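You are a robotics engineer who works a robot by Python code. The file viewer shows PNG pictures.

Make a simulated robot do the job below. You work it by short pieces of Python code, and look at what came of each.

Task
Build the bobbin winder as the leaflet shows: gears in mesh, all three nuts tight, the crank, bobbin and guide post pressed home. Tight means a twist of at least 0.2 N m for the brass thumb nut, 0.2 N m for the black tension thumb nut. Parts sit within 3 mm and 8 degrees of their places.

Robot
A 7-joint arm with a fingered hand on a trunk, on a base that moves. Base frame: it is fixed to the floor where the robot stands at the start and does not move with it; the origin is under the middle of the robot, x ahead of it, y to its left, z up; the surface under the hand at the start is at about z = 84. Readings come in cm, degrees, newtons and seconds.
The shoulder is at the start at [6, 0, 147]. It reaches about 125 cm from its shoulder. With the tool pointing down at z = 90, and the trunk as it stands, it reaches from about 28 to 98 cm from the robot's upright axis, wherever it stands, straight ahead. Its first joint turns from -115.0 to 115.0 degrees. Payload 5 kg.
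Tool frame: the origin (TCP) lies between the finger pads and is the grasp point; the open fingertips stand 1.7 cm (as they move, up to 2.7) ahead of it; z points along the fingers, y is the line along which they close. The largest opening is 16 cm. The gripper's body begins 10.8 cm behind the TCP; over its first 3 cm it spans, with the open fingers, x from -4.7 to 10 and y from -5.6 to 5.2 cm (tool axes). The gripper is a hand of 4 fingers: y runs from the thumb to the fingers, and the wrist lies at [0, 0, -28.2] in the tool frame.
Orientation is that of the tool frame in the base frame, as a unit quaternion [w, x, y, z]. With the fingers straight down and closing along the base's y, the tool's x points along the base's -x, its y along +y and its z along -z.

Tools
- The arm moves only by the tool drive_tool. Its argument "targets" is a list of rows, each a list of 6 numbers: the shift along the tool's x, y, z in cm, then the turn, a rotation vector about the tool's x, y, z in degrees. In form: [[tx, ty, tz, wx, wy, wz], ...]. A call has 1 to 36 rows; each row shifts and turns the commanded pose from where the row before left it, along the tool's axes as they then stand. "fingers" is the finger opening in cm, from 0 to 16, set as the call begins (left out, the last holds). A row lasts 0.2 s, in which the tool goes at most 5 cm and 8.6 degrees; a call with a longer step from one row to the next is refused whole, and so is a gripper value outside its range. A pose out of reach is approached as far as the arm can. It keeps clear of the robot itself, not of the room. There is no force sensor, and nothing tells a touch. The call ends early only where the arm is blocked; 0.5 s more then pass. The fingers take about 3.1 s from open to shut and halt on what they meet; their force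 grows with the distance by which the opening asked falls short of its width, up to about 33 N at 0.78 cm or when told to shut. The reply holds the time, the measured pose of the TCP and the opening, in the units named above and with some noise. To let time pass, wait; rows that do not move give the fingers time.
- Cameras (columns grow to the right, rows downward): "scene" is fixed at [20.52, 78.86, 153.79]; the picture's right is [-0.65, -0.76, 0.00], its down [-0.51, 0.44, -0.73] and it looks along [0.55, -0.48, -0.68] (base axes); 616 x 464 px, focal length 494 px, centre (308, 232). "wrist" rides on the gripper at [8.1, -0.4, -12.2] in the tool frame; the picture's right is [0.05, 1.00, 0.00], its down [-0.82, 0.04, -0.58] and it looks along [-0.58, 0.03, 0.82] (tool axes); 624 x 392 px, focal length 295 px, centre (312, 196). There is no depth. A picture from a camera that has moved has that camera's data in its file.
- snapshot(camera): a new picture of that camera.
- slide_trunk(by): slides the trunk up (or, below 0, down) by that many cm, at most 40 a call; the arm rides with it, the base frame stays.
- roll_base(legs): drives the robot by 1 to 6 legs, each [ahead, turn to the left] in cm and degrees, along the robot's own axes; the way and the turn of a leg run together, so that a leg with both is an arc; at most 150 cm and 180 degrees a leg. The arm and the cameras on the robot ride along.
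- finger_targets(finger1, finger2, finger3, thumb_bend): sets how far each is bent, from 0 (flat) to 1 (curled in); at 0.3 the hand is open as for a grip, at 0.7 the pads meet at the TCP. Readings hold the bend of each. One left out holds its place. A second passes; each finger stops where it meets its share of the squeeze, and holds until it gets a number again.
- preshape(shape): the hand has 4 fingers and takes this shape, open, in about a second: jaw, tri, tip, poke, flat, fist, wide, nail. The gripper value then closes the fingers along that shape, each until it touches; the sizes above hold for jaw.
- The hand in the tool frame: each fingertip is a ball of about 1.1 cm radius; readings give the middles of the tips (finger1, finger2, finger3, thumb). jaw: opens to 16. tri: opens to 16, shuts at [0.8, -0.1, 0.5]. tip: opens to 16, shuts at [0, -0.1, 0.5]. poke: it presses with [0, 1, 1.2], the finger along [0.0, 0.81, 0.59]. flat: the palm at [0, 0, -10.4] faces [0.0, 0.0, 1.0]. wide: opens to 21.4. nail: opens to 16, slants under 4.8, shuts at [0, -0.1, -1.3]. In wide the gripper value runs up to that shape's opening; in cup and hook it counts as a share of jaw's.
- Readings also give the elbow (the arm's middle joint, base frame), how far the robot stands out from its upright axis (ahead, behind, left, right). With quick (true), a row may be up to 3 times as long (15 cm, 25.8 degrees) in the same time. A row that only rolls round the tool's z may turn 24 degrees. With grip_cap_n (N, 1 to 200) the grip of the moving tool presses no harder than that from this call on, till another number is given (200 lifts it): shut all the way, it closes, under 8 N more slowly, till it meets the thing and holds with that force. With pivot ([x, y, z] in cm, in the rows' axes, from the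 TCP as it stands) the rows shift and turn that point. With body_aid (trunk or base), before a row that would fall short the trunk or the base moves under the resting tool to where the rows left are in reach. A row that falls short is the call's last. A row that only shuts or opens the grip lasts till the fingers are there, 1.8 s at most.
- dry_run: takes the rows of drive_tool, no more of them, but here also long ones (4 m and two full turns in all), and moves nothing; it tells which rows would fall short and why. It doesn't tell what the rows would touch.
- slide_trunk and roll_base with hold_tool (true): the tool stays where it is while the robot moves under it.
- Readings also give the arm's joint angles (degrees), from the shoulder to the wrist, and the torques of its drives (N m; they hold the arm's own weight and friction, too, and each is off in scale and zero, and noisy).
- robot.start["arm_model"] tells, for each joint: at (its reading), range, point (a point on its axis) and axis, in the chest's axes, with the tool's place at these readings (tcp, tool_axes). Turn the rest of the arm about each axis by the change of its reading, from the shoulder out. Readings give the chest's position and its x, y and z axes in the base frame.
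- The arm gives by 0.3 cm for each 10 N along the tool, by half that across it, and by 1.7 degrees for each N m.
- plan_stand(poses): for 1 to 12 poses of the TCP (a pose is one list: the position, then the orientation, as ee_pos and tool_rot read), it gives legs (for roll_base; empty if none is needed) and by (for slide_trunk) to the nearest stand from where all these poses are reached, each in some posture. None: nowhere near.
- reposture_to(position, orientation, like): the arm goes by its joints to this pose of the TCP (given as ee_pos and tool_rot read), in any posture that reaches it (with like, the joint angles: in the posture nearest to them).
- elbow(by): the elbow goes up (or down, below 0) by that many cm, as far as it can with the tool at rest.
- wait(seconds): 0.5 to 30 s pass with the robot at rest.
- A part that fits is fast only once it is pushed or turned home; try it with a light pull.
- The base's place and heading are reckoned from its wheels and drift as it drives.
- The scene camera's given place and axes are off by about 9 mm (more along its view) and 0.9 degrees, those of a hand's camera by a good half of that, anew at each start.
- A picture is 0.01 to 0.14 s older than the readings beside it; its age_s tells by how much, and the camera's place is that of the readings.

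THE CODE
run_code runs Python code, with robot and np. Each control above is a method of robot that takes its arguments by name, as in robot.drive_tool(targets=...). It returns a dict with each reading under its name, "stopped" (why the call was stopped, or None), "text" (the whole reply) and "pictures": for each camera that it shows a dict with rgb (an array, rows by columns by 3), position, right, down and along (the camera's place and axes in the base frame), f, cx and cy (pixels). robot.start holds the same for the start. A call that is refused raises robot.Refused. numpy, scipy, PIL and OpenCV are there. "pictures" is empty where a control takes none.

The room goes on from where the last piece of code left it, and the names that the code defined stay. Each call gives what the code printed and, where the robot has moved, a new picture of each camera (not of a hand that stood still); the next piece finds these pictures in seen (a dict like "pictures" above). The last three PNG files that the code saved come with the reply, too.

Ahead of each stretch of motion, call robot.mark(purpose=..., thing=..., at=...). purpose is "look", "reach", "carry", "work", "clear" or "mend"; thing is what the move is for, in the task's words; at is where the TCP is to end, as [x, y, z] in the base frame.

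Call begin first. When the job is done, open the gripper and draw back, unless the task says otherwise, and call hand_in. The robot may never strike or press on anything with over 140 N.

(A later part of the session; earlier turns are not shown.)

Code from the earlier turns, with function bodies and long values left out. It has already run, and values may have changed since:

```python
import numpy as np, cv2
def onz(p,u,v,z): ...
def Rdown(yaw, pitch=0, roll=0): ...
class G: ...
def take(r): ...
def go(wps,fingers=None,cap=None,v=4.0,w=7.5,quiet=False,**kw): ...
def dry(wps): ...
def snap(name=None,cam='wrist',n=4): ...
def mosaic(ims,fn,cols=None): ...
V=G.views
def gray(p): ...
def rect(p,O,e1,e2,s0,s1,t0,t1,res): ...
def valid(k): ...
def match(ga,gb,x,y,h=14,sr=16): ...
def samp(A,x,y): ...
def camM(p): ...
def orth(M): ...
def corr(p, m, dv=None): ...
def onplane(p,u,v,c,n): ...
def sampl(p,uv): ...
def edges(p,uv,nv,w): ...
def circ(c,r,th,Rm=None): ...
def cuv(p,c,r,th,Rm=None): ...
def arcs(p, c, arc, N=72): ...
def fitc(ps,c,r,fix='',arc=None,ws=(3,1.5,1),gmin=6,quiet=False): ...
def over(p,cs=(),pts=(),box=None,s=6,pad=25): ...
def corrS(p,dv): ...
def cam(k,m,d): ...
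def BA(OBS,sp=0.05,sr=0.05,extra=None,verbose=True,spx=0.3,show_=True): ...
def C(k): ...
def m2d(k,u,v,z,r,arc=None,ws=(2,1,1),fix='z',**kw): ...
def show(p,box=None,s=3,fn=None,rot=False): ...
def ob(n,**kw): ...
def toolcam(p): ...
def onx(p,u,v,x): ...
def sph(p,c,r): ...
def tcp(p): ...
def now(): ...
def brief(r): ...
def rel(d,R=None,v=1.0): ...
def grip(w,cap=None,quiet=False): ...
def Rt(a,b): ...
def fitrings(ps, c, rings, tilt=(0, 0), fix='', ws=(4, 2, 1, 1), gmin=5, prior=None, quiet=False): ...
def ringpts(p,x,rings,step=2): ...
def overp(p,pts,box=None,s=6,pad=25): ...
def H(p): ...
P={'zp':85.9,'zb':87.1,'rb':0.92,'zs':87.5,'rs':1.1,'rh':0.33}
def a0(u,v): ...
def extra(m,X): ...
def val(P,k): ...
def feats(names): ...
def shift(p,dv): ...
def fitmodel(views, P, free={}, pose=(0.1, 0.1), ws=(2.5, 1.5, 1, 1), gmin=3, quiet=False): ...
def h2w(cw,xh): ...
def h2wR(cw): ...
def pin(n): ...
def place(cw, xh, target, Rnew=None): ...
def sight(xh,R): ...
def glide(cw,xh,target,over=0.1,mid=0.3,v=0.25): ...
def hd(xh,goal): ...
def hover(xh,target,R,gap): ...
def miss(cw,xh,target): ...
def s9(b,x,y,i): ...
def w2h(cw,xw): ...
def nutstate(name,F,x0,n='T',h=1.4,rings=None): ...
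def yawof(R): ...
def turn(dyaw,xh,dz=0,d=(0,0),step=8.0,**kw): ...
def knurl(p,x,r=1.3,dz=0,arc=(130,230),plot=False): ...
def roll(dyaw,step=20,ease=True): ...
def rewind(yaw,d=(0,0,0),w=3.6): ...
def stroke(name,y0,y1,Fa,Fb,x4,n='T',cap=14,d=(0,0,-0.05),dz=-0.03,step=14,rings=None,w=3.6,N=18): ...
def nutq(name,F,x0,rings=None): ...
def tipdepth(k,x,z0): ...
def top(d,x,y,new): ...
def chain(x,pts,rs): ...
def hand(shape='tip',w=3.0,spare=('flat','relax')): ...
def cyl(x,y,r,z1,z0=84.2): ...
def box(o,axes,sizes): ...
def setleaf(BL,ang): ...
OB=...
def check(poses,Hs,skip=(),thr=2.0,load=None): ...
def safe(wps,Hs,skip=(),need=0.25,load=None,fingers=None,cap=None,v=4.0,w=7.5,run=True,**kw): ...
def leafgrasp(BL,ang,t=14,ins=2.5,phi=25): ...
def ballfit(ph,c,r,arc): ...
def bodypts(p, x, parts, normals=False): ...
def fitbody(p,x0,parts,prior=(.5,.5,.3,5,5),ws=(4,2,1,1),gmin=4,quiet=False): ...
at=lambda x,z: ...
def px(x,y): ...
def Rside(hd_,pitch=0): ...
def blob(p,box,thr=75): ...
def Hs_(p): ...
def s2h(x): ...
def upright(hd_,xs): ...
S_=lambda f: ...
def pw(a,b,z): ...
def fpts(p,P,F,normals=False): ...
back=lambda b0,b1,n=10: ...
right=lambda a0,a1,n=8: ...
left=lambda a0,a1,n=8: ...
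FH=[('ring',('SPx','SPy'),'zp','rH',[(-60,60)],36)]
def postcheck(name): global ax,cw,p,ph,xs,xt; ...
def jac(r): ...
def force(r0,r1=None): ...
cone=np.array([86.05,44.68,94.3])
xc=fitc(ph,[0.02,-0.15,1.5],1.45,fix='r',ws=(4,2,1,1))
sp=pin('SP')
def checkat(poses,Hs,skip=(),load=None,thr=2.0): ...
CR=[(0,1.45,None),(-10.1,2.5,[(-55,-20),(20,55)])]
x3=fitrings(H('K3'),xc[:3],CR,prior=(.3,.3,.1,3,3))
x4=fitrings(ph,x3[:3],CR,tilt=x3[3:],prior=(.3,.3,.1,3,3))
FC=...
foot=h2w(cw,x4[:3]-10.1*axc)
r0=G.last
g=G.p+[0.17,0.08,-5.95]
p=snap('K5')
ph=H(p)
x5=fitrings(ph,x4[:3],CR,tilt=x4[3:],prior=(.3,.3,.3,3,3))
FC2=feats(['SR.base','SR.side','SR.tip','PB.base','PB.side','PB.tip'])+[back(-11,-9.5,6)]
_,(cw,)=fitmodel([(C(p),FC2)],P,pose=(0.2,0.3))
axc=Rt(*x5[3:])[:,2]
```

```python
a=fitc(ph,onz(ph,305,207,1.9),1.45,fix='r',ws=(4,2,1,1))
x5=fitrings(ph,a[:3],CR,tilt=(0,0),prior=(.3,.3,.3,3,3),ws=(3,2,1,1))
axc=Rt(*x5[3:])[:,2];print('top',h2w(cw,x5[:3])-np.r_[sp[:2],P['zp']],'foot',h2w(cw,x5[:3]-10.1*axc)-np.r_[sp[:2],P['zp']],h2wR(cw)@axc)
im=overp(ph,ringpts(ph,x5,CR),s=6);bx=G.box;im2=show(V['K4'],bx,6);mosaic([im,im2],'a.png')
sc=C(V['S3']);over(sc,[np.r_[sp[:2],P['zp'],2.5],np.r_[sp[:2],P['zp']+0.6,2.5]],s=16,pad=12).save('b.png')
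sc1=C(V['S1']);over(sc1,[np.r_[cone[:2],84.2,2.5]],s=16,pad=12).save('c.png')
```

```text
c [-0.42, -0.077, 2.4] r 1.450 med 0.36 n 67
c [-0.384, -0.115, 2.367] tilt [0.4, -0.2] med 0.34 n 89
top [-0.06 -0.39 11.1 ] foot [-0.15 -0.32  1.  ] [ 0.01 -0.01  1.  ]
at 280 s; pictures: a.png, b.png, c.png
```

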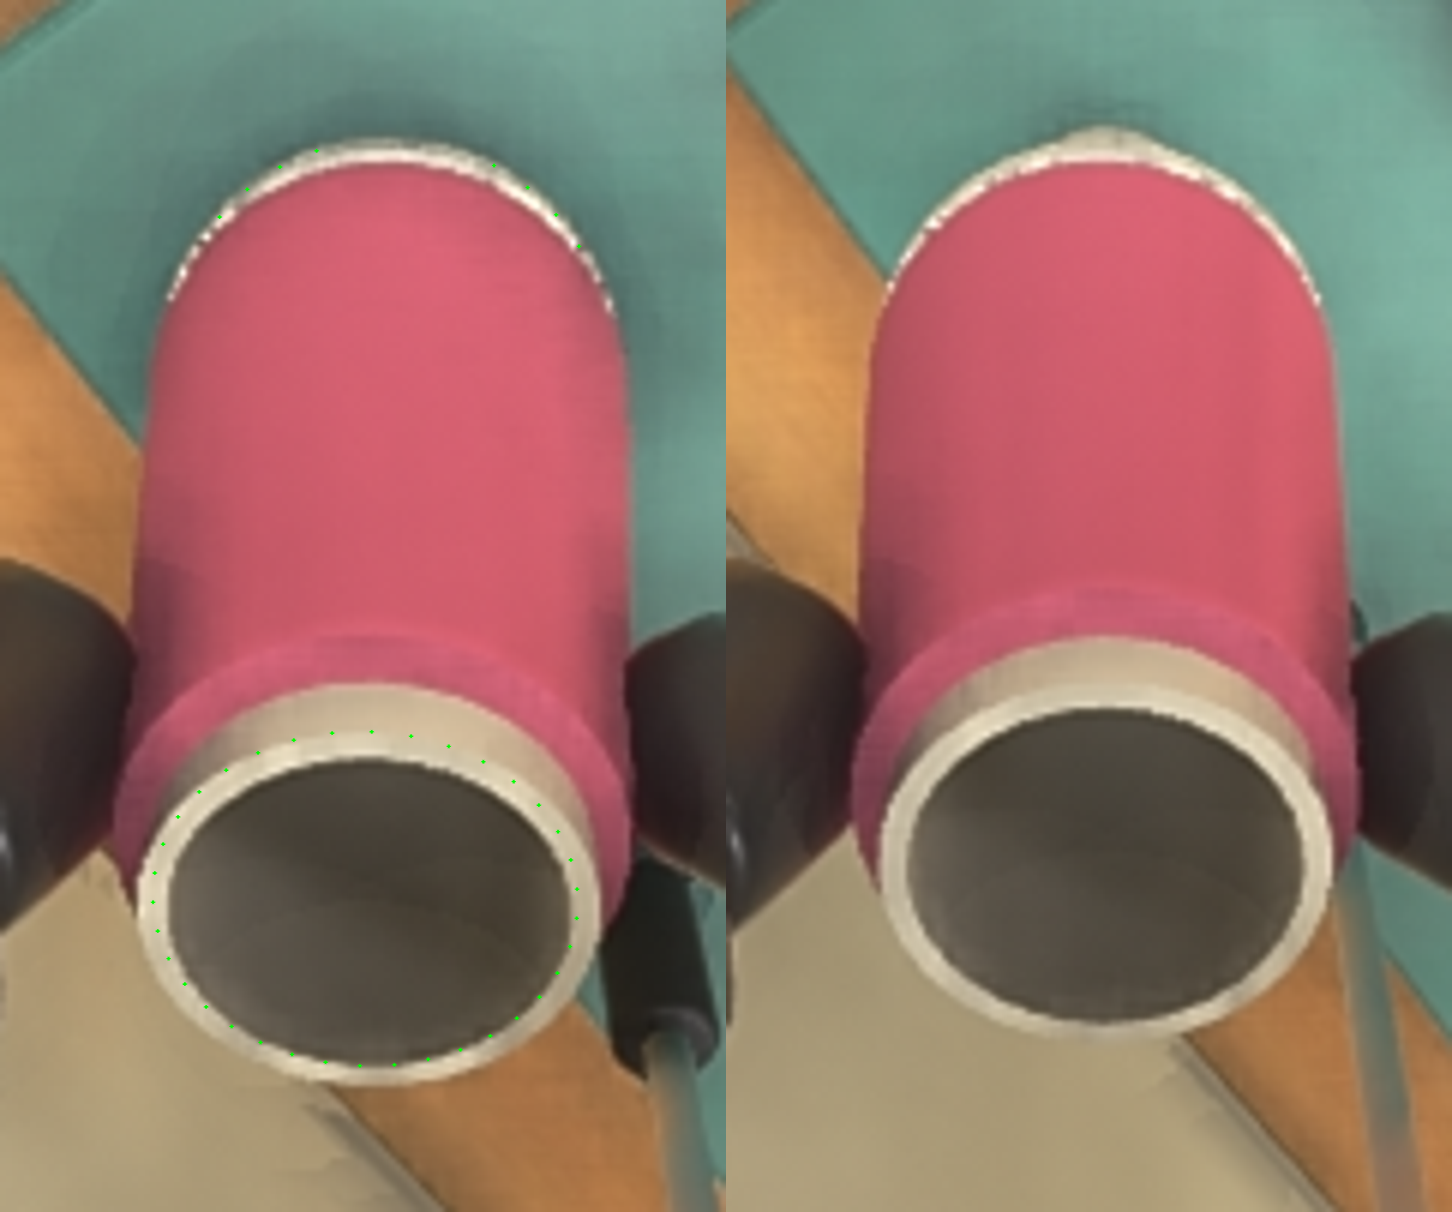

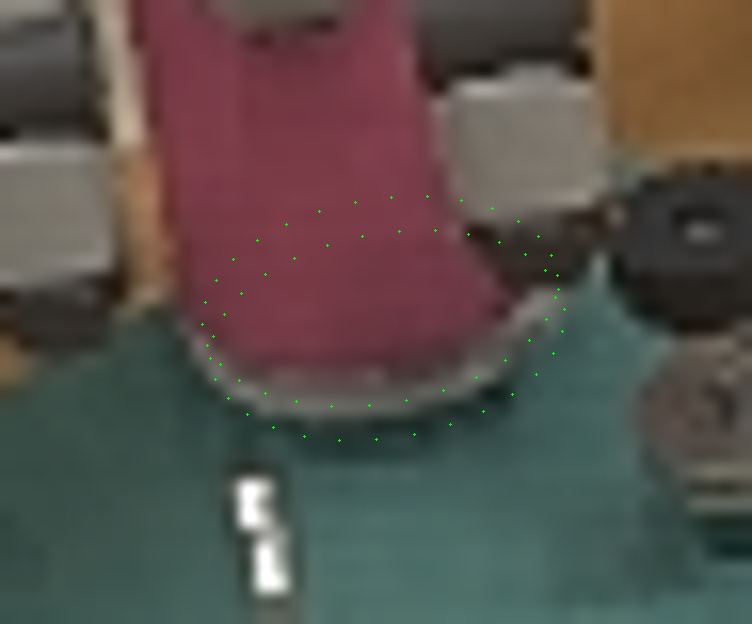

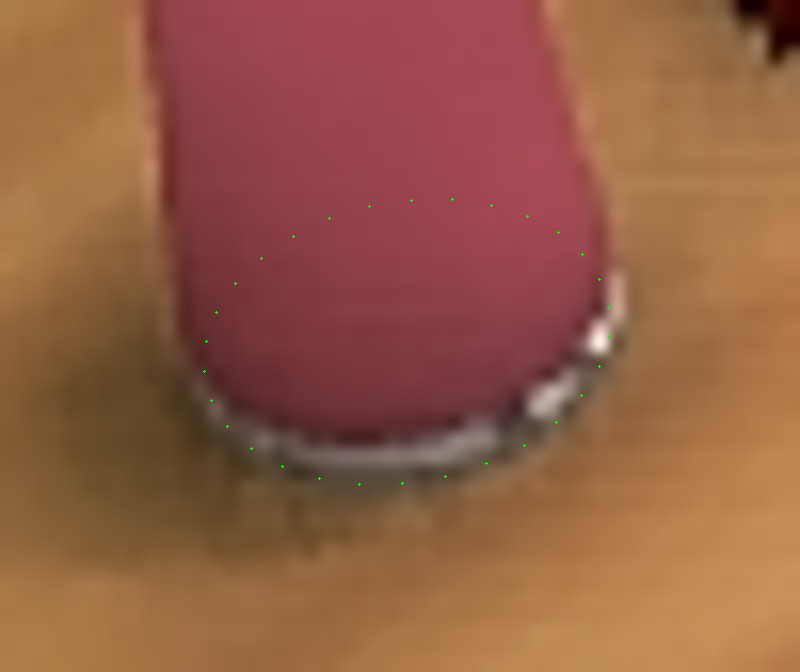

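```python
def conecheck(name,z0):
    global p,ph,cw,x5
    p=snap(name);ph=H(p);best=None
    for z in z0:
        x=fitrings(ph,[-0.03,-0.08,z],CR[:1],fix='ab',ws=(2,1,1),quiet=True)
        th=arcs(ph,x[:3],None);uv,n=cuv(ph,x[:3],1.45,th);e,g_=edges(ph,uv,n,1);sc_=np.median(np.abs(np.sum((e-uv)*n,1)))
        print(x[:3],round(sc_,2))
        if best is None or sc_<best[0]:best=(sc_,x)
    x5=best[1]
    _,(cw,)=fitmodel([(C(p),FC2)],P,pose=(0.2,0.3))
    print('top',h2w(cw,x5[:3])-np.r_[sp[:2],P['zp']])
conecheck('K5b',(1.7,1.9,2.1))
go([rel([0,0,-0.6],v=0.2)]);print(force(r0))
conecheck('K6',(1.7,1.9,2.1,2.3,2.5))
sc=C(snap('S4','scene'));over(sc,[np.r_[sp[:2],P['zp'],2.5],np.r_[sp[:2],P['zp']+0.6,2.5]],s=16,pad=12).save('b.png')
```

```text
[-0.42 -0.08  2.4 ] 0.41
[ 0.16 -0.07  1.83] 0.23
[ 0.16 -0.07  1.83] 0.24
view [0.049, -0.195, -0.073, 0.083, 0.259, -0.004] sd [0.06, 0.05, 0.05, 0.12, 0.15, 0.08]
top [ 0.17  0.11 10.57]
t 280.9 tcp [108.7   36.83  94.27] dev [-0.23 -0.06  0.32] rot [-0.12  0.08 -0.24] ee-dev [-0.11  0.01  0.23] grip 3.55 
[ 1.   0.9 -3.3]
[-0.08 -0.08  1.73] 0.67
[ 0.01 -0.08  1.95] 0.09
[ 0.01 -0.08  1.95] 0.09
[-0.42 -0.04  2.6 ] 0.39
[-0.31 -0.08  2.5 ] 0.64
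view [0.094, -0.077, -0.071, -0.05, 0.247, -0.003] sd [0.05, 0.05, 0.05, 0.12, 0.14, 0.08]
top [ 0.13 -0.03 10.21]
at 281 s; pictures: scene, wrist, b.png
```

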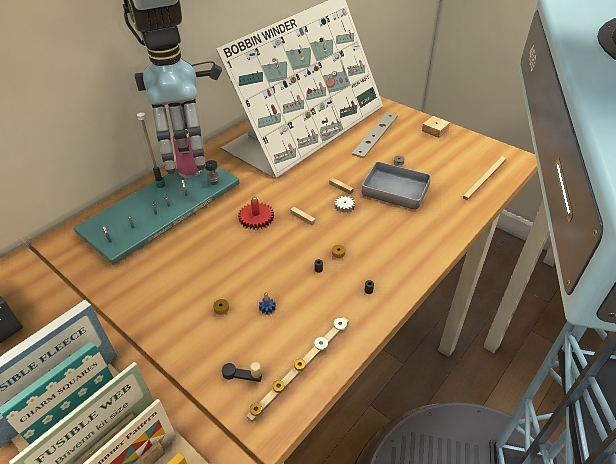

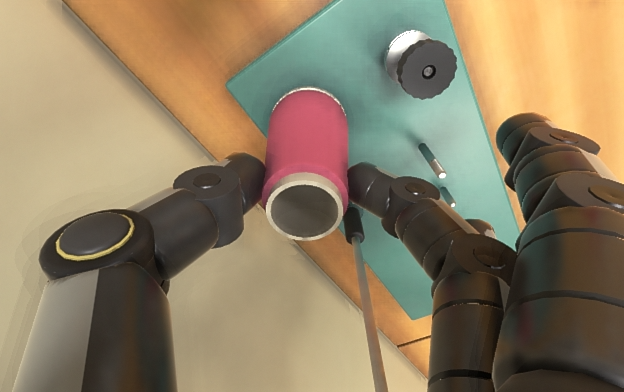

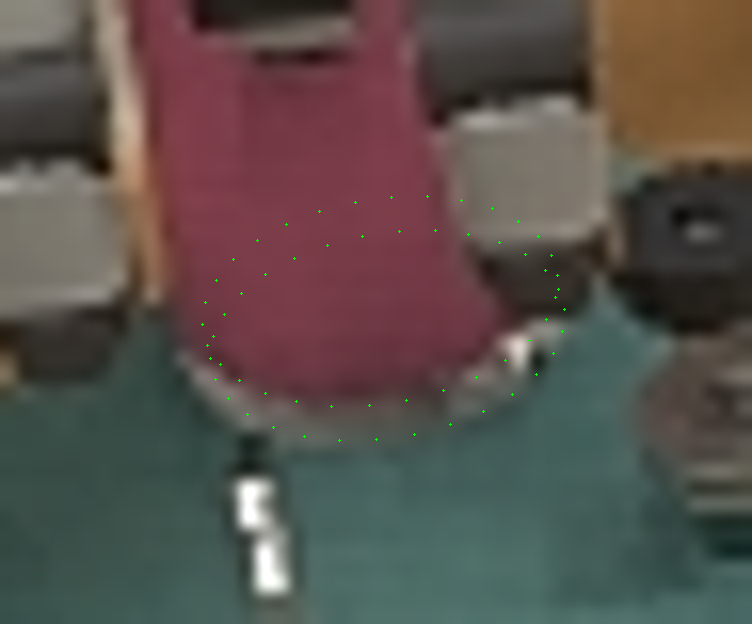

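```python
def frustum(x,y,r0,r1,z0,z1):
    def f(Q):
        r=np.interp(Q[:,2],[z0,z1],[r0,r1]);dr=np.hypot(Q[:,0]-x,Q[:,1]-y)-r;dz=np.maximum(Q[:,2]-z1,z0-Q[:,2]);return np.hypot(np.maximum(dr,0),np.maximum(dz,0))+np.minimum(np.maximum(dr,dz),0)
    return f
OB['cone']=frustum(108.72,36.75,2.8,1.95,85.9,96.1)
def clear1(p_,R_,Hs,skip=()):
    best=(9,'')
    for part,S_ in Hs.items():
        Q=np.array(p_)+S_[:,:3]@R_.T
        for n,f in OB.items():
            if n in skip or (n,part) in skip:continue
            d=(f(Q)-S_[:,3]).min()
            if d<best[0]:best=(d,n+'/'+part)
    return best
def scan(n,z,Hs,skip=(),ys=range(-120,241,15),pitch=0):
    print(n,z,' | '.join('%d %.1f %s'%((y,)+clear1(np.r_[pin(n)[:2],z],Rdown(y,pitch),Hs,tuple(skip)+(n,('plate','pinch')))) for y in ys));print()
scan('SR',87.8,hand('tip',3));scan('SR',88.8,hand('tip',3));scan('SR',90.3,hand('tip',3.6));scan('SL',87.8,hand('tip',3))
for n in('PB','PW','PR'):scan(n,86.3,hand('nail',3))
print(G.last['joint angles'],G.last["joints allow a turn about the tool's z of"])
```

```text
SR 87.8 -120 -2.1 cone/spare | -105 -3.2 cone/spare | -90 -1.2 post2/spare | -75 -0.2 post2/pinch | -60 -0.3 post2/spare | -45 -1.6 post2/spare | -30 -0.1 post2/spare | -15 -0.8 tension/pinch | 0 -1.0 tension/pinch | 15 -0.3 tension/pinch | 30 -0.4 cone/pinch | 45 -1.4 cone/pinch | 60 -1.3 cone/pinch | 75 -0.2 eyelet/body | 90 0.1 eyelet/body | 105 -1.1 post2/pinch | 120 -0.5 post2/pinch | 135 -0.0 eyelet/body | 150 -0.7 tension/spare | 165 -0.5 tension/pinch | 180 -0.7 tension/pinch | 195 -1.5 cone/spare | 210 -3.5 cone/spare | 225 -1.7 cone/spare | 240 -2.1 cone/spare

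SR 88.8 -120 -2.0 cone/spare | -105 -3.1 cone/spare | -90 -1.2 post2/spare | -75 -0.2 post2/pinch | -60 -0.3 post2/spare | -45 -1.6 post2/spare | -30 -0.1 post2/spare | -15 -0.3 tension/pinch | 0 -0.5 tension/pinch | 15 0.1 tension/pinch | 30 -0.3 cone/pinch | 45 -1.3 cone/pinch | 60 -1.2 cone/pinch | 75 -0.2 eyelet/body | 90 0.2 post2/pinch | 105 -1.1 post2/pinch | 120 -0.5 post2/pinch | 135 -0.0 eyelet/body | 150 -0.2 tension/spare | 165 -0.1 tension/pinch | 180 -0.8 eyelet/cam | 195 -1.4 cone/spare | 210 -3.5 cone/spare | 225 -1.6 cone/spare | 240 -2.0 cone/spare

SR 90.3 -120 -1.9 cone/spare | -105 -2.9 cone/spare | -90 -1.2 post2/spare | -75 -0.4 post2/pinch | -60 -0.3 post2/spare | -45 -1.6 post2/spare | -30 -0.1 post2/spare | -15 0.3 tension/pinch | 0 0.2 tension/pinch | 15 0.6 tension/pinch | 30 -0.2 cone/pinch | 45 -1.3 cone/pinch | 60 -1.2 cone/pinch | 75 -0.2 eyelet/body | 90 0.2 post2/pinch | 105 -1.2 post2/pinch | 120 -0.5 post2/pinch | 135 -0.0 eyelet/body | 150 -0.2 eyelet/body | 165 0.1 tension/pinch | 180 -0.9 eyelet/cam | 195 -1.5 eyelet/cam | 210 -3.3 cone/spare | 225 -1.5 cone/spare | 240 -1.9 cone/spare

SL 87.8 -120 0.4 plate/spare | -105 0.4 plate/spare | -90 0.4 plate/spare | -75 0.6 plate/spare | -60 0.6 plate/spare | -45 0.5 plate/spare | -30 1.5 PR/pinch | -15 0.6 PR/pinch | 0 -0.1 PR/pinch | 15 0.0 PR/pinch | 30 0.7 PR/pinch | 45 1.7 PR/pinch | 60 1.9 table/pinch | 75 1.9 table/pinch | 90 1.9 table/pinch | 105 1.9 table/pinch | 120 1.9 table/pinch | 135 0.8 plate/spare | 150 0.4 plate/spare | 165 -0.3 PW/spare | 180 -0.2 PR/pinch | 195 -0.1 PR/pinch | 210 0.0 PW/spare | 225 0.4 plate/spare | 240 0.4 plate/spare

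PB 86.3 -120 -1.7 cone/spare | -105 -1.1 plate/spare | -90 -1.4 sleeve/spare | -75 -1.1 plate/spare | -60 -1.1 plate/spare | -45 -1.1 plate/spare | -30 -1.1 plate/spare | -15 -1.1 plate/spare | 0 -1.2 SR/pinch | 15 -1.1 plate/spare | 30 -1.1 plate/spare | 45 -1.1 plate/spare | 60 -0.6 sleeve/pinch | 75 -1.5 post2/pinch | 90 -0.1 sleeve/pinch | 105 0.6 eyelet/body | 120 0.6 table/spare | 135 0.1 plate/spare | 150 -1.3 post2/cam | 165 -2.5 tension/spare | 180 -1.2 PW/pinch | 195 -2.5 tension/spare | 210 -2.0 cone/spare | 225 -2.7 cone/spare | 240 -1.7 cone/spare

PW 86.3 -120 -1.1 plate/spare | -105 -1.8 sleeve/spare | -90 -1.1 plate/spare | -75 -1.1 plate/spare | -60 -1.1 plate/spare | -45 -1.1 plate/spare | -30 -1.1 plate/spare | -15 -1.1 plate/spare | 0 -1.2 PB/pinch | 15 -1.1 plate/spare | 30 -1.1 plate/spare | 45 -1.1 plate/spare | 60 0.4 sleeve/pinch | 75 0.6 table/spare | 90 0.6 table/spare | 105 0.6 table/spare | 120 0.4 post2/cam | 135 -1.1 post2/cam | 150 -1.1 plate/spare | 165 -1.1 plate/spare | 180 -1.1 PR/pinch | 195 -1.1 cone/spare | 210 -1.4 sleeve/spare | 225 -1.1 cone/spare | 240 -1.1 plate/spare

PR 86.3 -120 -1.1 plate/spare | -105 -1.1 plate/spare | -90 -1.1 plate/spare | -75 -1.1 plate/spare | -60 -1.1 plate/spare | -45 -1.1 plate/spare | -30 -1.1 plate/spare | -15 -1.1 plate/spare | 0 -1.1 PW/pinch | 15 -0.9 PW/pinch | 30 0.3 plate/spare | 45 -0.3 plate/spare | 60 0.4 plate/spare | 75 0.6 table/spare | 90 0.6 table/spare | 105 0.6 table/spare | 120 0.6 table/spare | 135 0.1 plate/spare | 150 -1.1 plate/spare | 165 -1.1 plate/spare | 180 -1.3 SL/pinch | 195 -1.1 plate/spare | 210 -1.1 plate/spare | 225 -1.1 plate/spare | 240 -1.1 plate/spare

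[14.7, 76.7, -26.3, 70.4, -140.1, -41.9, 12.5] [170.0, -190.0]
at 281 s; pictures: none, as the robot has not moved
```

```python
spA=np.array([67.95,34.9,86.13]);spB=np.array([58.1,31.8,86.13])
print([(y,round(clear1([67.95,34.9,86.0],Rdown(y),hand('tip',3.5),('spA','table'))[0],1)) for y in range(-40,41,10)])
print([(y,round(clear1([58.1,31.8,86.0],Rdown(y),hand('tip',3.5),('spB','table','spA'))[0],1)) for y in range(-40,101,10)])
W=[rel([0,0,4.6],v=1.6),(np.array([100,37.5,100.5]),G.R,3.5),(np.array([80,36,97.]),Rdown(15)),(np.array([67.95,34.9,89.3]),Rdown(-20))]
safe(W,hand('tip',5.5),skip=[('cone','pinch')],run=False);dry(W)
robot.mark(purpose='clear',thing='cone',at=W[0][0].round(1).tolist())
grip(5.5)
robot.mark(purpose='reach',thing='black spacer',at=W[-1][0].round(1).tolist())
safe(W,hand('tip',5.5),skip=[('cone','pinch')])
p=snap('A1');show(p,None,2,'a.png');print(G.last['joint angles']);show(snap('S5','scene'),(60,90,260,270),5,'b.png')
```

```text
[(-40, np.float64(1.1)), (-30, np.float64(0.6)), (-20, np.float64(-0.9)), (-10, np.float64(-1.8)), (0, np.float64(-0.4)), (10, np.float64(-1.4)), (20, np.float64(-1.8)), (30, np.float64(0.2)), (40, np.float64(0.8))]
[(-40, np.float64(2.9)), (-30, np.float64(3.8)), (-20, np.float64(2.8)), (-10, np.float64(3.1)), (0, np.float64(4.4)), (10, np.float64(6.3)), (20, np.float64(6.2)), (30, np.float64(5.6)), (40, np.float64(4.9)), (50, np.float64(4.4)), (60, np.float64(4.0)), (70, np.float64(3.7)), (80, np.float64(3.7)), (90, np.float64(3.9)), (100, np.float64(4.2))]
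clear: blue/spare 0.3@18, eyelet/spare 1.3@0, wall/pinch 1.3@0, wall/body 1.3@0, post2/spare 1.8@0 of 19
every row is in reach
fingertips at the last pose, as now bent (base frame): [[68.2, 45.0, 89.2], [68.7, 37.6, 89.0], [73.8, 42.9, 89.2], [66.6, 32.1, 89.2]]
t 282.6 tcp [108.77  36.77  94.08] dev [-0.16 -0.12  0.13] rot [-0.16  0.03 -0.23] ee-dev [-0.22 -0.03  0.07] grip 5.45 
tips [0.05, 3.83, 0.67] [-0.09, -3.97, 0.43]
clear: blue/spare 0.3@18, eyelet/spare 1.3@0, wall/pinch 1.3@0, wall/body 1.3@0, post2/spare 1.8@0 of 19
t 287.3 tcp [67.86 34.65 89.57] dev [-0.09 -0.25  0.27] rot [-0.42  0.13 -0.34] ee-dev [ 0.05 -0.15  0.3 ] grip 5.45 
[54.3, 72.4, 25.4, 129.5, -126.9, 31.3, 51.0]
at 287 s; pictures: scene, wrist, a.png, b.png
```

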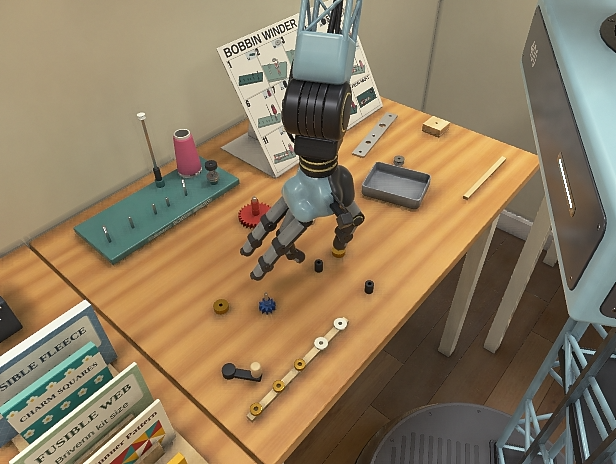

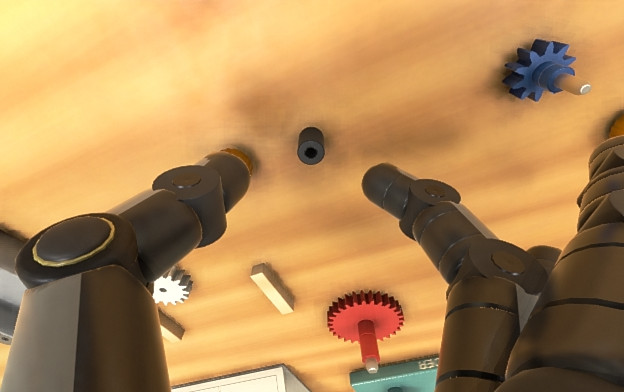

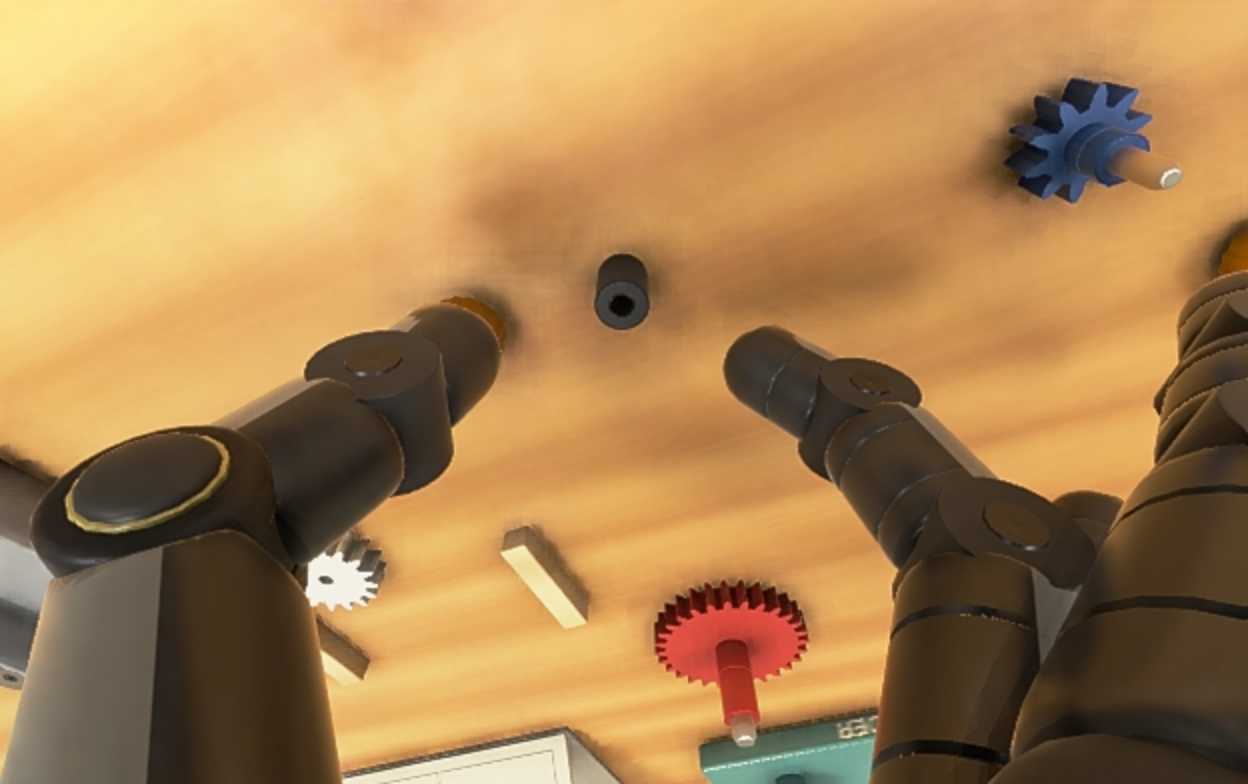

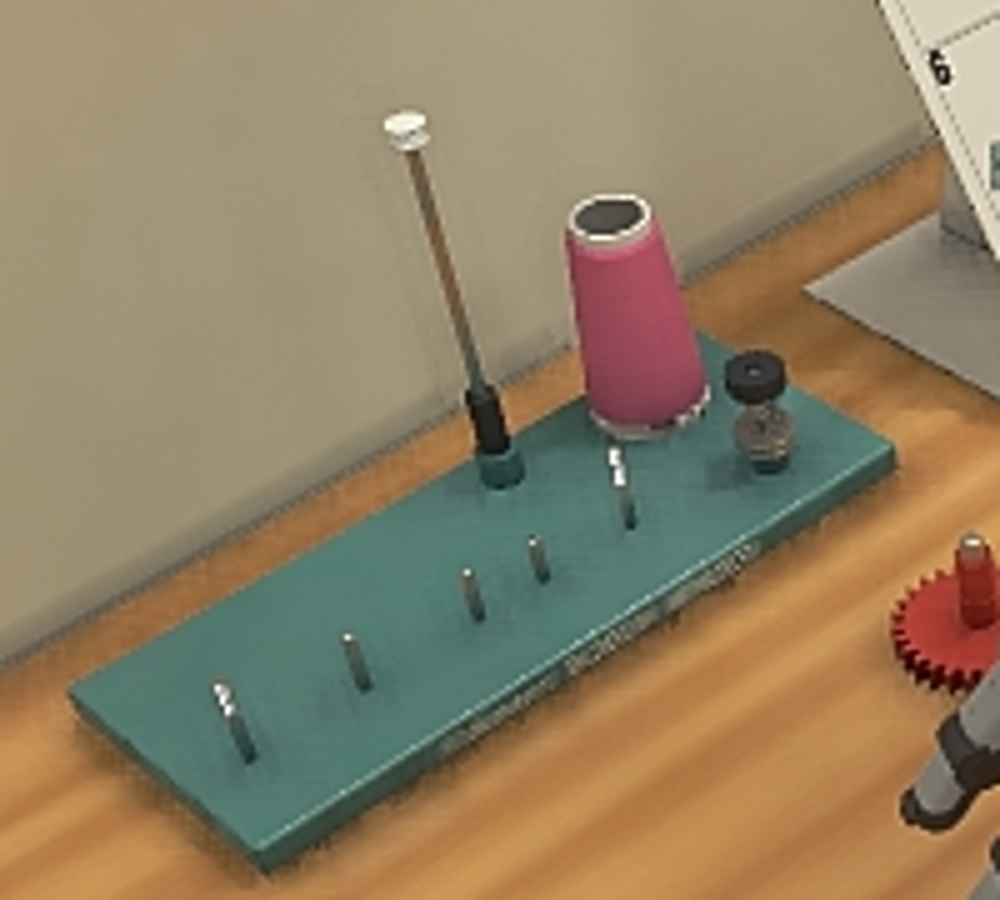

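```python
c=C(p);print(G.last['fingertips'])
a=fitc(c,onz(c,311,152.5,86.13),0.8,fix='z',ws=(2,1,1));b=fitc(c,a[:3],0.33,fix='z',ws=(1.5,1));bb=fitc(c,[a[0],a[1],84.17],0.8,fix='xy',arc=[(-70,70)])
over(c,[a,b,bb],s=14,pad=12).save('a.png')
show(p,(485,20,615,120),9,'b.png');show(p,(315,275,415,385),9,'c.png')
```

```text
[[2.96, 12.49, -1.55], [0.05, 3.83, 0.67], [-3.0, 12.43, -1.48], [-0.09, -3.97, 0.43]]
c [67.849, 34.811, 86.13] r 0.774 med 0.17 n 72
c [67.825, 34.82, 86.13] r 0.347 med 0.17 n 72
c [67.849, 34.811, 84.119] r 0.784 med 0.06 n 29
at 287 s; pictures: a.png, b.png, c.png
```

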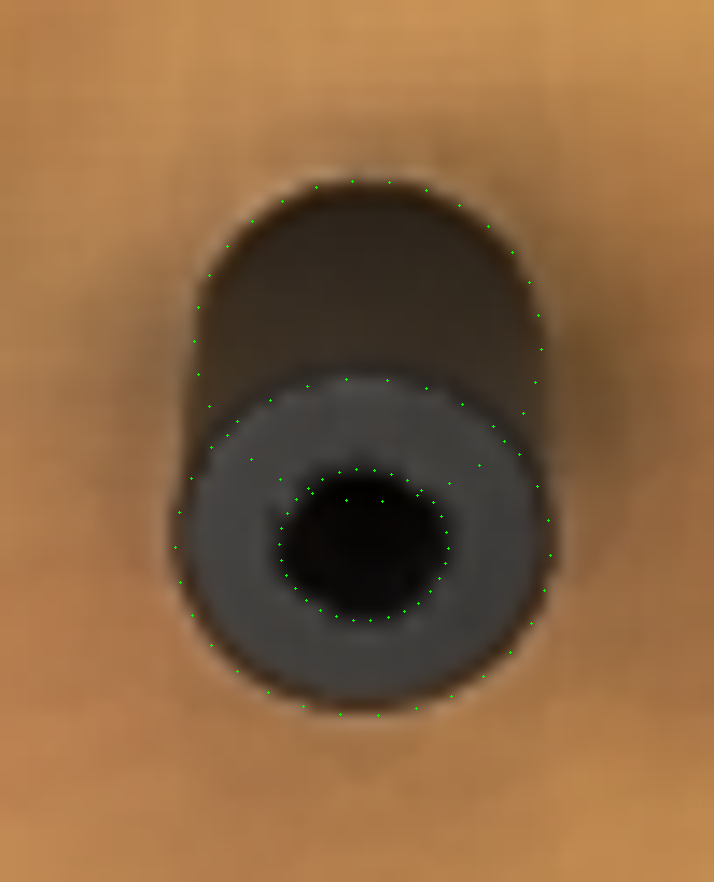

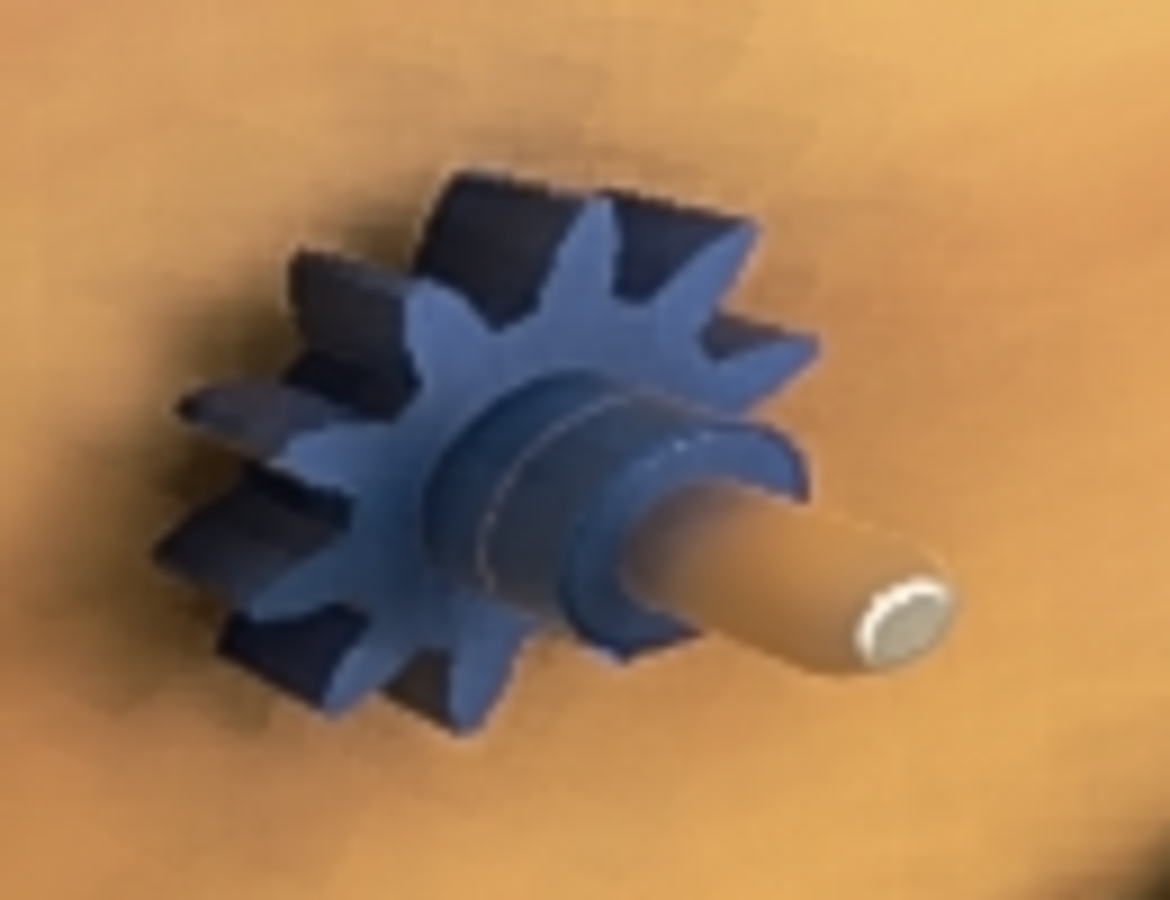

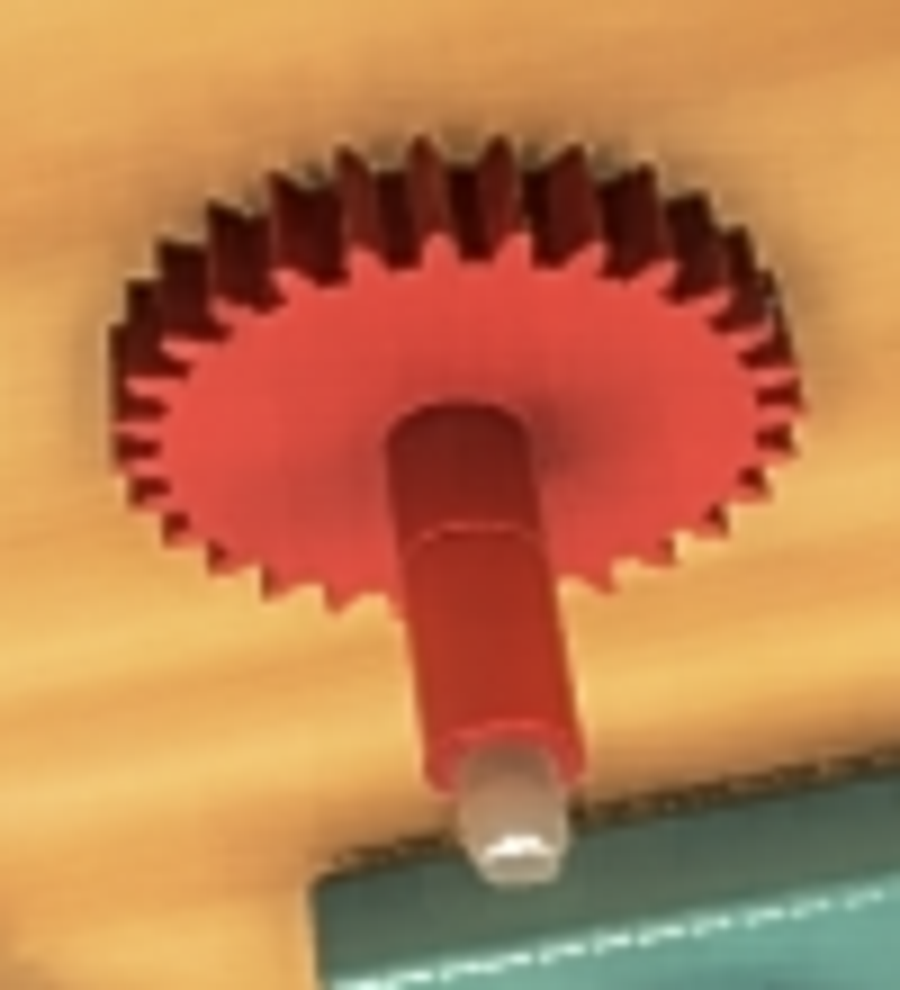

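```python
SPC=[(0,0.785,[(70,290)]),(0,0.345,None),(-2.0,0.785,[(-70,70)])]
def down_to(c,xh,target,R,w,skip,shape='tip',thing='',v=0.9,spare=('flat',),pre=[]):
    pn,Rn=place(c,xh,target,R)
    robot.mark(purpose='reach',thing=thing,at=pn.round(1).tolist())
    safe(pre+[(pn+[0,0,1.2],Rn,1.5),(pn,Rn,0.5)],hand(shape,w,spare),skip=skip,fingers=w,need=0.1)
down_to(c,[0.02,-0.13,0.1],[67.84,34.81,86.13],Rdown(-35),3.2,('spA',('table','pinch')),thing='black spacer')
p=snap('A2');ph=H(p);x=fitrings(ph,[0.02,-0.13,0.1],SPC,fix='ab',ws=(6,3,1.5,1));overp(ph,ringpts(ph,x,SPC),s=8,pad=40).save('a.png');print(G.last['fingertips'])
```

```text
clear: nutB/pinch 1.0@6, blue/spare 1.3@1, table/spare 2.0@6 of 7
t 288.9 tcp [67.74 35.11 86.04] dev [-0.25 -0.07  0.28] rot [-0.45  0.46 -0.05] ee-dev [-0.18  0.03  0.27] grip 3.08 
c [0.227, -0.091, 0.056] tilt [0.0, 0.0] med 0.12 n 110
[[2.97, 12.46, -1.46], [0.0, 2.57, 0.65], [-2.96, 12.35, -1.55], [-0.06, -2.82, 0.58]]
at 289 s; pictures: scene, wrist, a.png
```

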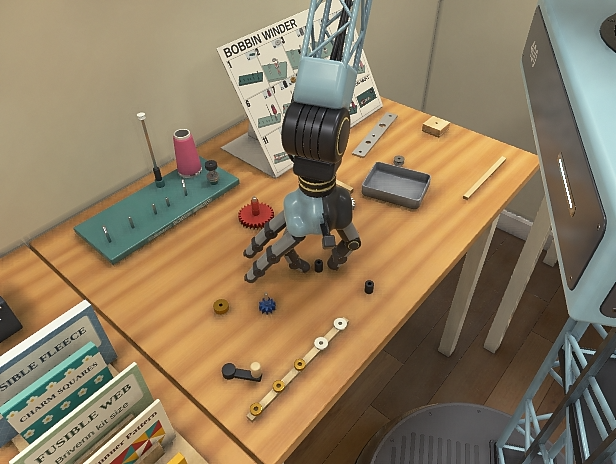

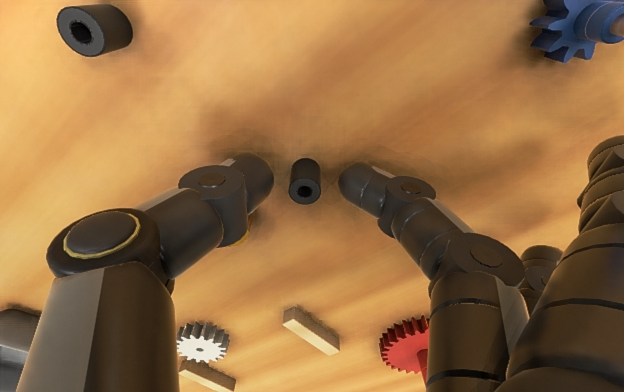

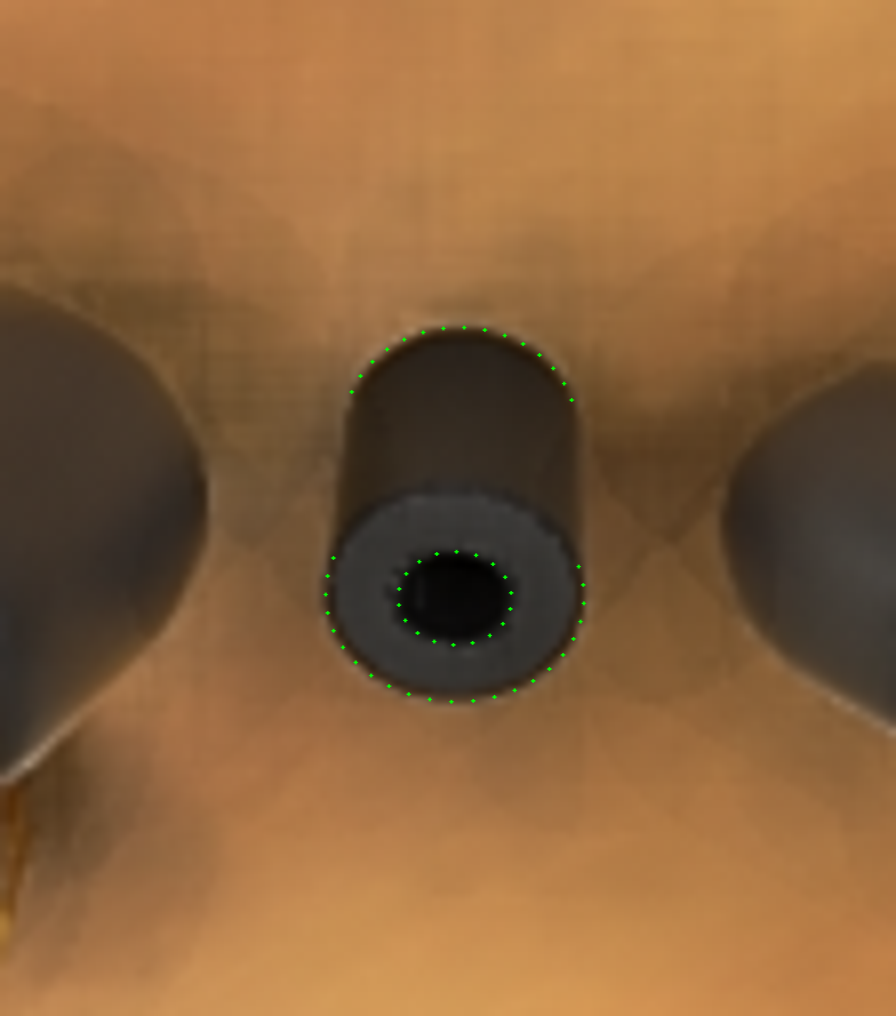

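```python
def centre_close(x,goal=(0.02,-0.13),cap=8,tol=0.07):
    d=hd([x[0],x[1],0],[goal[0],goal[1],0])
    if np.linalg.norm(d)>tol: go([rel(d,v=np.linalg.norm(d)/2.9)],quiet=True)
    grip(0,cap)
centre_close(x)
p=snap('A3');ph=H(p);x=fitrings(ph,[0.02,-0.13,0.06],SPC,ws=(3,1.5,1),prior=(.3,.3,.2,5,5));overp(ph,ringpts(ph,x,SPC),s=8,pad=40).save('a.png')
OB.pop('spA')
xb=x[:3]-2.0*Rt(*x[3:])[:,2];print(G.pdev);G.pdev=np.array([-0.25,-0.1,0.1])
R_=Rdown(-20);h=hover(xb,pin('SR'),R_,1.0)
W=[rel([0,0,3],v=1.2),(np.array([76,37,94.]),Rdown(-32)),(h+[-7,0,1.5],R_),(h,R_,1.5)]
robot.mark(purpose='carry',thing='black spacer',at=h.round(1).tolist())
safe(W,hand('tip',1.2),skip=[('table','pinch'),('table','spare')],load=[(0,0,1.3,0.8)],need=-0.3,run=False)
```

```text
t 291.7 tcp [67.85 35.02 86.11] dev [-0.34 -0.07  0.35] rot [-0.4   0.44 -0.02] ee-dev [-0.18 -0.01  0.28] grip 1.26 
tips [0.07, 1.5, 0.56] [-0.04, -1.82, 0.36]
c [0.062, -0.047, 0.082] tilt [-0.9, -0.1] med 0.11 n 107
[-0.1   0.    0.15]
clear: table/load -0.4@0, eyelet/spare 0.7@16, SR/load 0.7@16, post2/spare 1.2@16, eyelet/body 1.2@16, nutB/pinch 1.2@0, SR/pinch 1.5@16, post2/body 1.6@16 of 17
Traceback (most recent call last):
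  File "code115", line 12, in <module>
    safe(W,hand('tip',1.2),skip=[('table','pinch'),('table','spare')],load=[(0,0,1.3,0.8)],need=-0.3,run=False)
    ~~~~^^^^^^^^^^^^^^^^^^^^^^^^^^^^^^^^^^^^^^^^^^^^^^^^^^^^^^^^^^^^^^^^^^^^^^^^^^^^^^^^^^^^^^^^^^^^^^^^^^^^^^^
  File "code66", line 59, in safe
    if m_<need: raise RuntimeError('too close: %.2f'%m_)
                ^^^^^^^^^^^^^^^^^^^^^^^^^^^^^^^^^^^^^^^^
RuntimeError: too close: -0.38
at 292 s; pictures: scene, wrist, a.png
```

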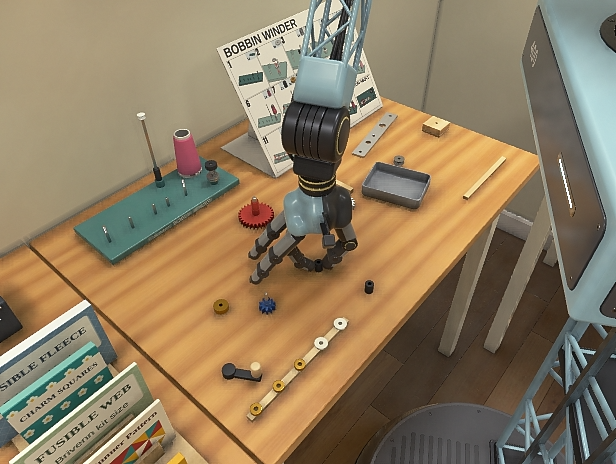

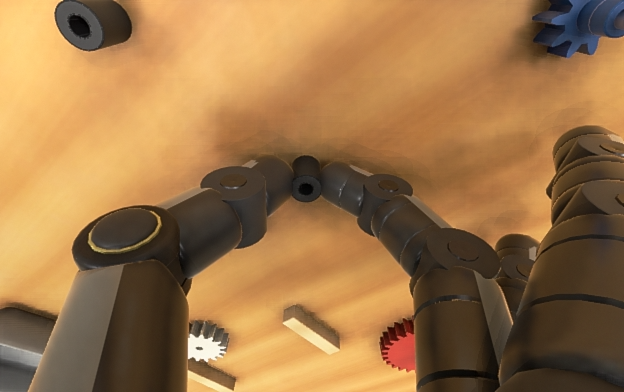

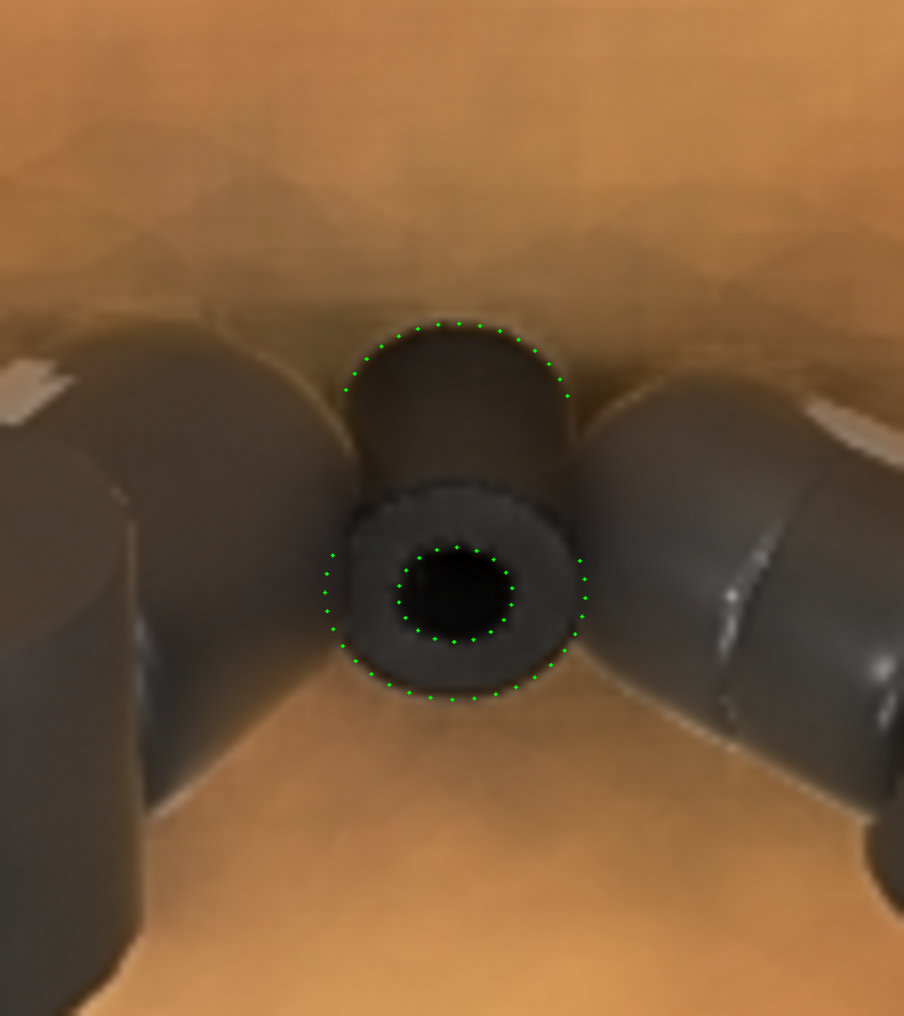

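```python
for y in(-25,-20,-15,-10,0,10,15,20):
    print(y,[('%.1f %s'%clear1(np.r_[pin('SR')[:2],z],Rdown(y),hand('tip',2.4),('SR',))) for z in(93,91,90,89.3,88.5)])
R_=Rdown(-12);h=hover(xb,pin('SR'),R_,1.0)
W=[rel([0,0,3],v=1.2),(np.array([76,37,94.]),Rdown(-30)),(h+[-7,0,1.5],R_),(h,R_,1.5)]
robot.mark(purpose='carry',thing='black spacer',at=h.round(1).tolist())
safe(W,hand('tip',1.2),skip=[('table','pinch'),('table','spare'),('table','load')],load=[(0,0,1.3,0.8)])
p=snap('A4');show(p,None,2,'a.png');print(G.last['joint angles'])
```

```text
-25 ['-0.2 eyelet/spare', '0.0 eyelet/spare', '0.1 eyelet/body', '0.2 eyelet/body', '0.1 eyelet/body']
-20 ['0.2 eyelet/spare', '0.2 eyelet/body', '0.2 eyelet/body', '0.2 tension/pinch', '-0.2 tension/pinch']
-15 ['0.6 eyelet/spare', '0.4 eyelet/body', '0.4 tension/pinch', '0.0 tension/pinch', '-0.4 tension/pinch']
-10 ['1.0 eyelet/spare', '0.7 eyelet/body', '0.3 tension/pinch', '-0.1 tension/pinch', '-0.6 tension/pinch']
0 ['1.8 eyelet/spare', '0.9 tension/pinch', '0.3 tension/pinch', '-0.1 tension/pinch', '-0.6 tension/pinch']
10 ['2.0 eyelet/body', '1.1 tension/pinch', '0.5 tension/pinch', '0.2 tension/pinch', '-0.3 tension/pinch']
15 ['1.9 cone/pinch', '1.2 tension/pinch', '0.7 eyelet/body', '0.3 eyelet/body', '0.0 tension/pinch']
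20 ['1.5 cone/pinch', '0.9 cone/pinch', '0.7 eyelet/body', '0.3 eyelet/body', '0.2 eyelet/body']
clear: SR/load 0.7@16, nutB/pinch 1.2@0, eyelet/spare 1.3@16, SR/pinch 1.5@16, eyelet/body 1.6@16, post2/spare 1.8@16 of 17
t 295.6 tcp [101.41  42.46  92.88] dev [-0.16 -0.07 -0.03] rot [-0.25  0.22  0.07] ee-dev [-0.05 -0.   -0.03] grip 1.25 
[50.2, 78.9, 39.9, 82.6, -65.0, 44.1, -26.2]
at 296 s; pictures: scene, wrist, a.png
```

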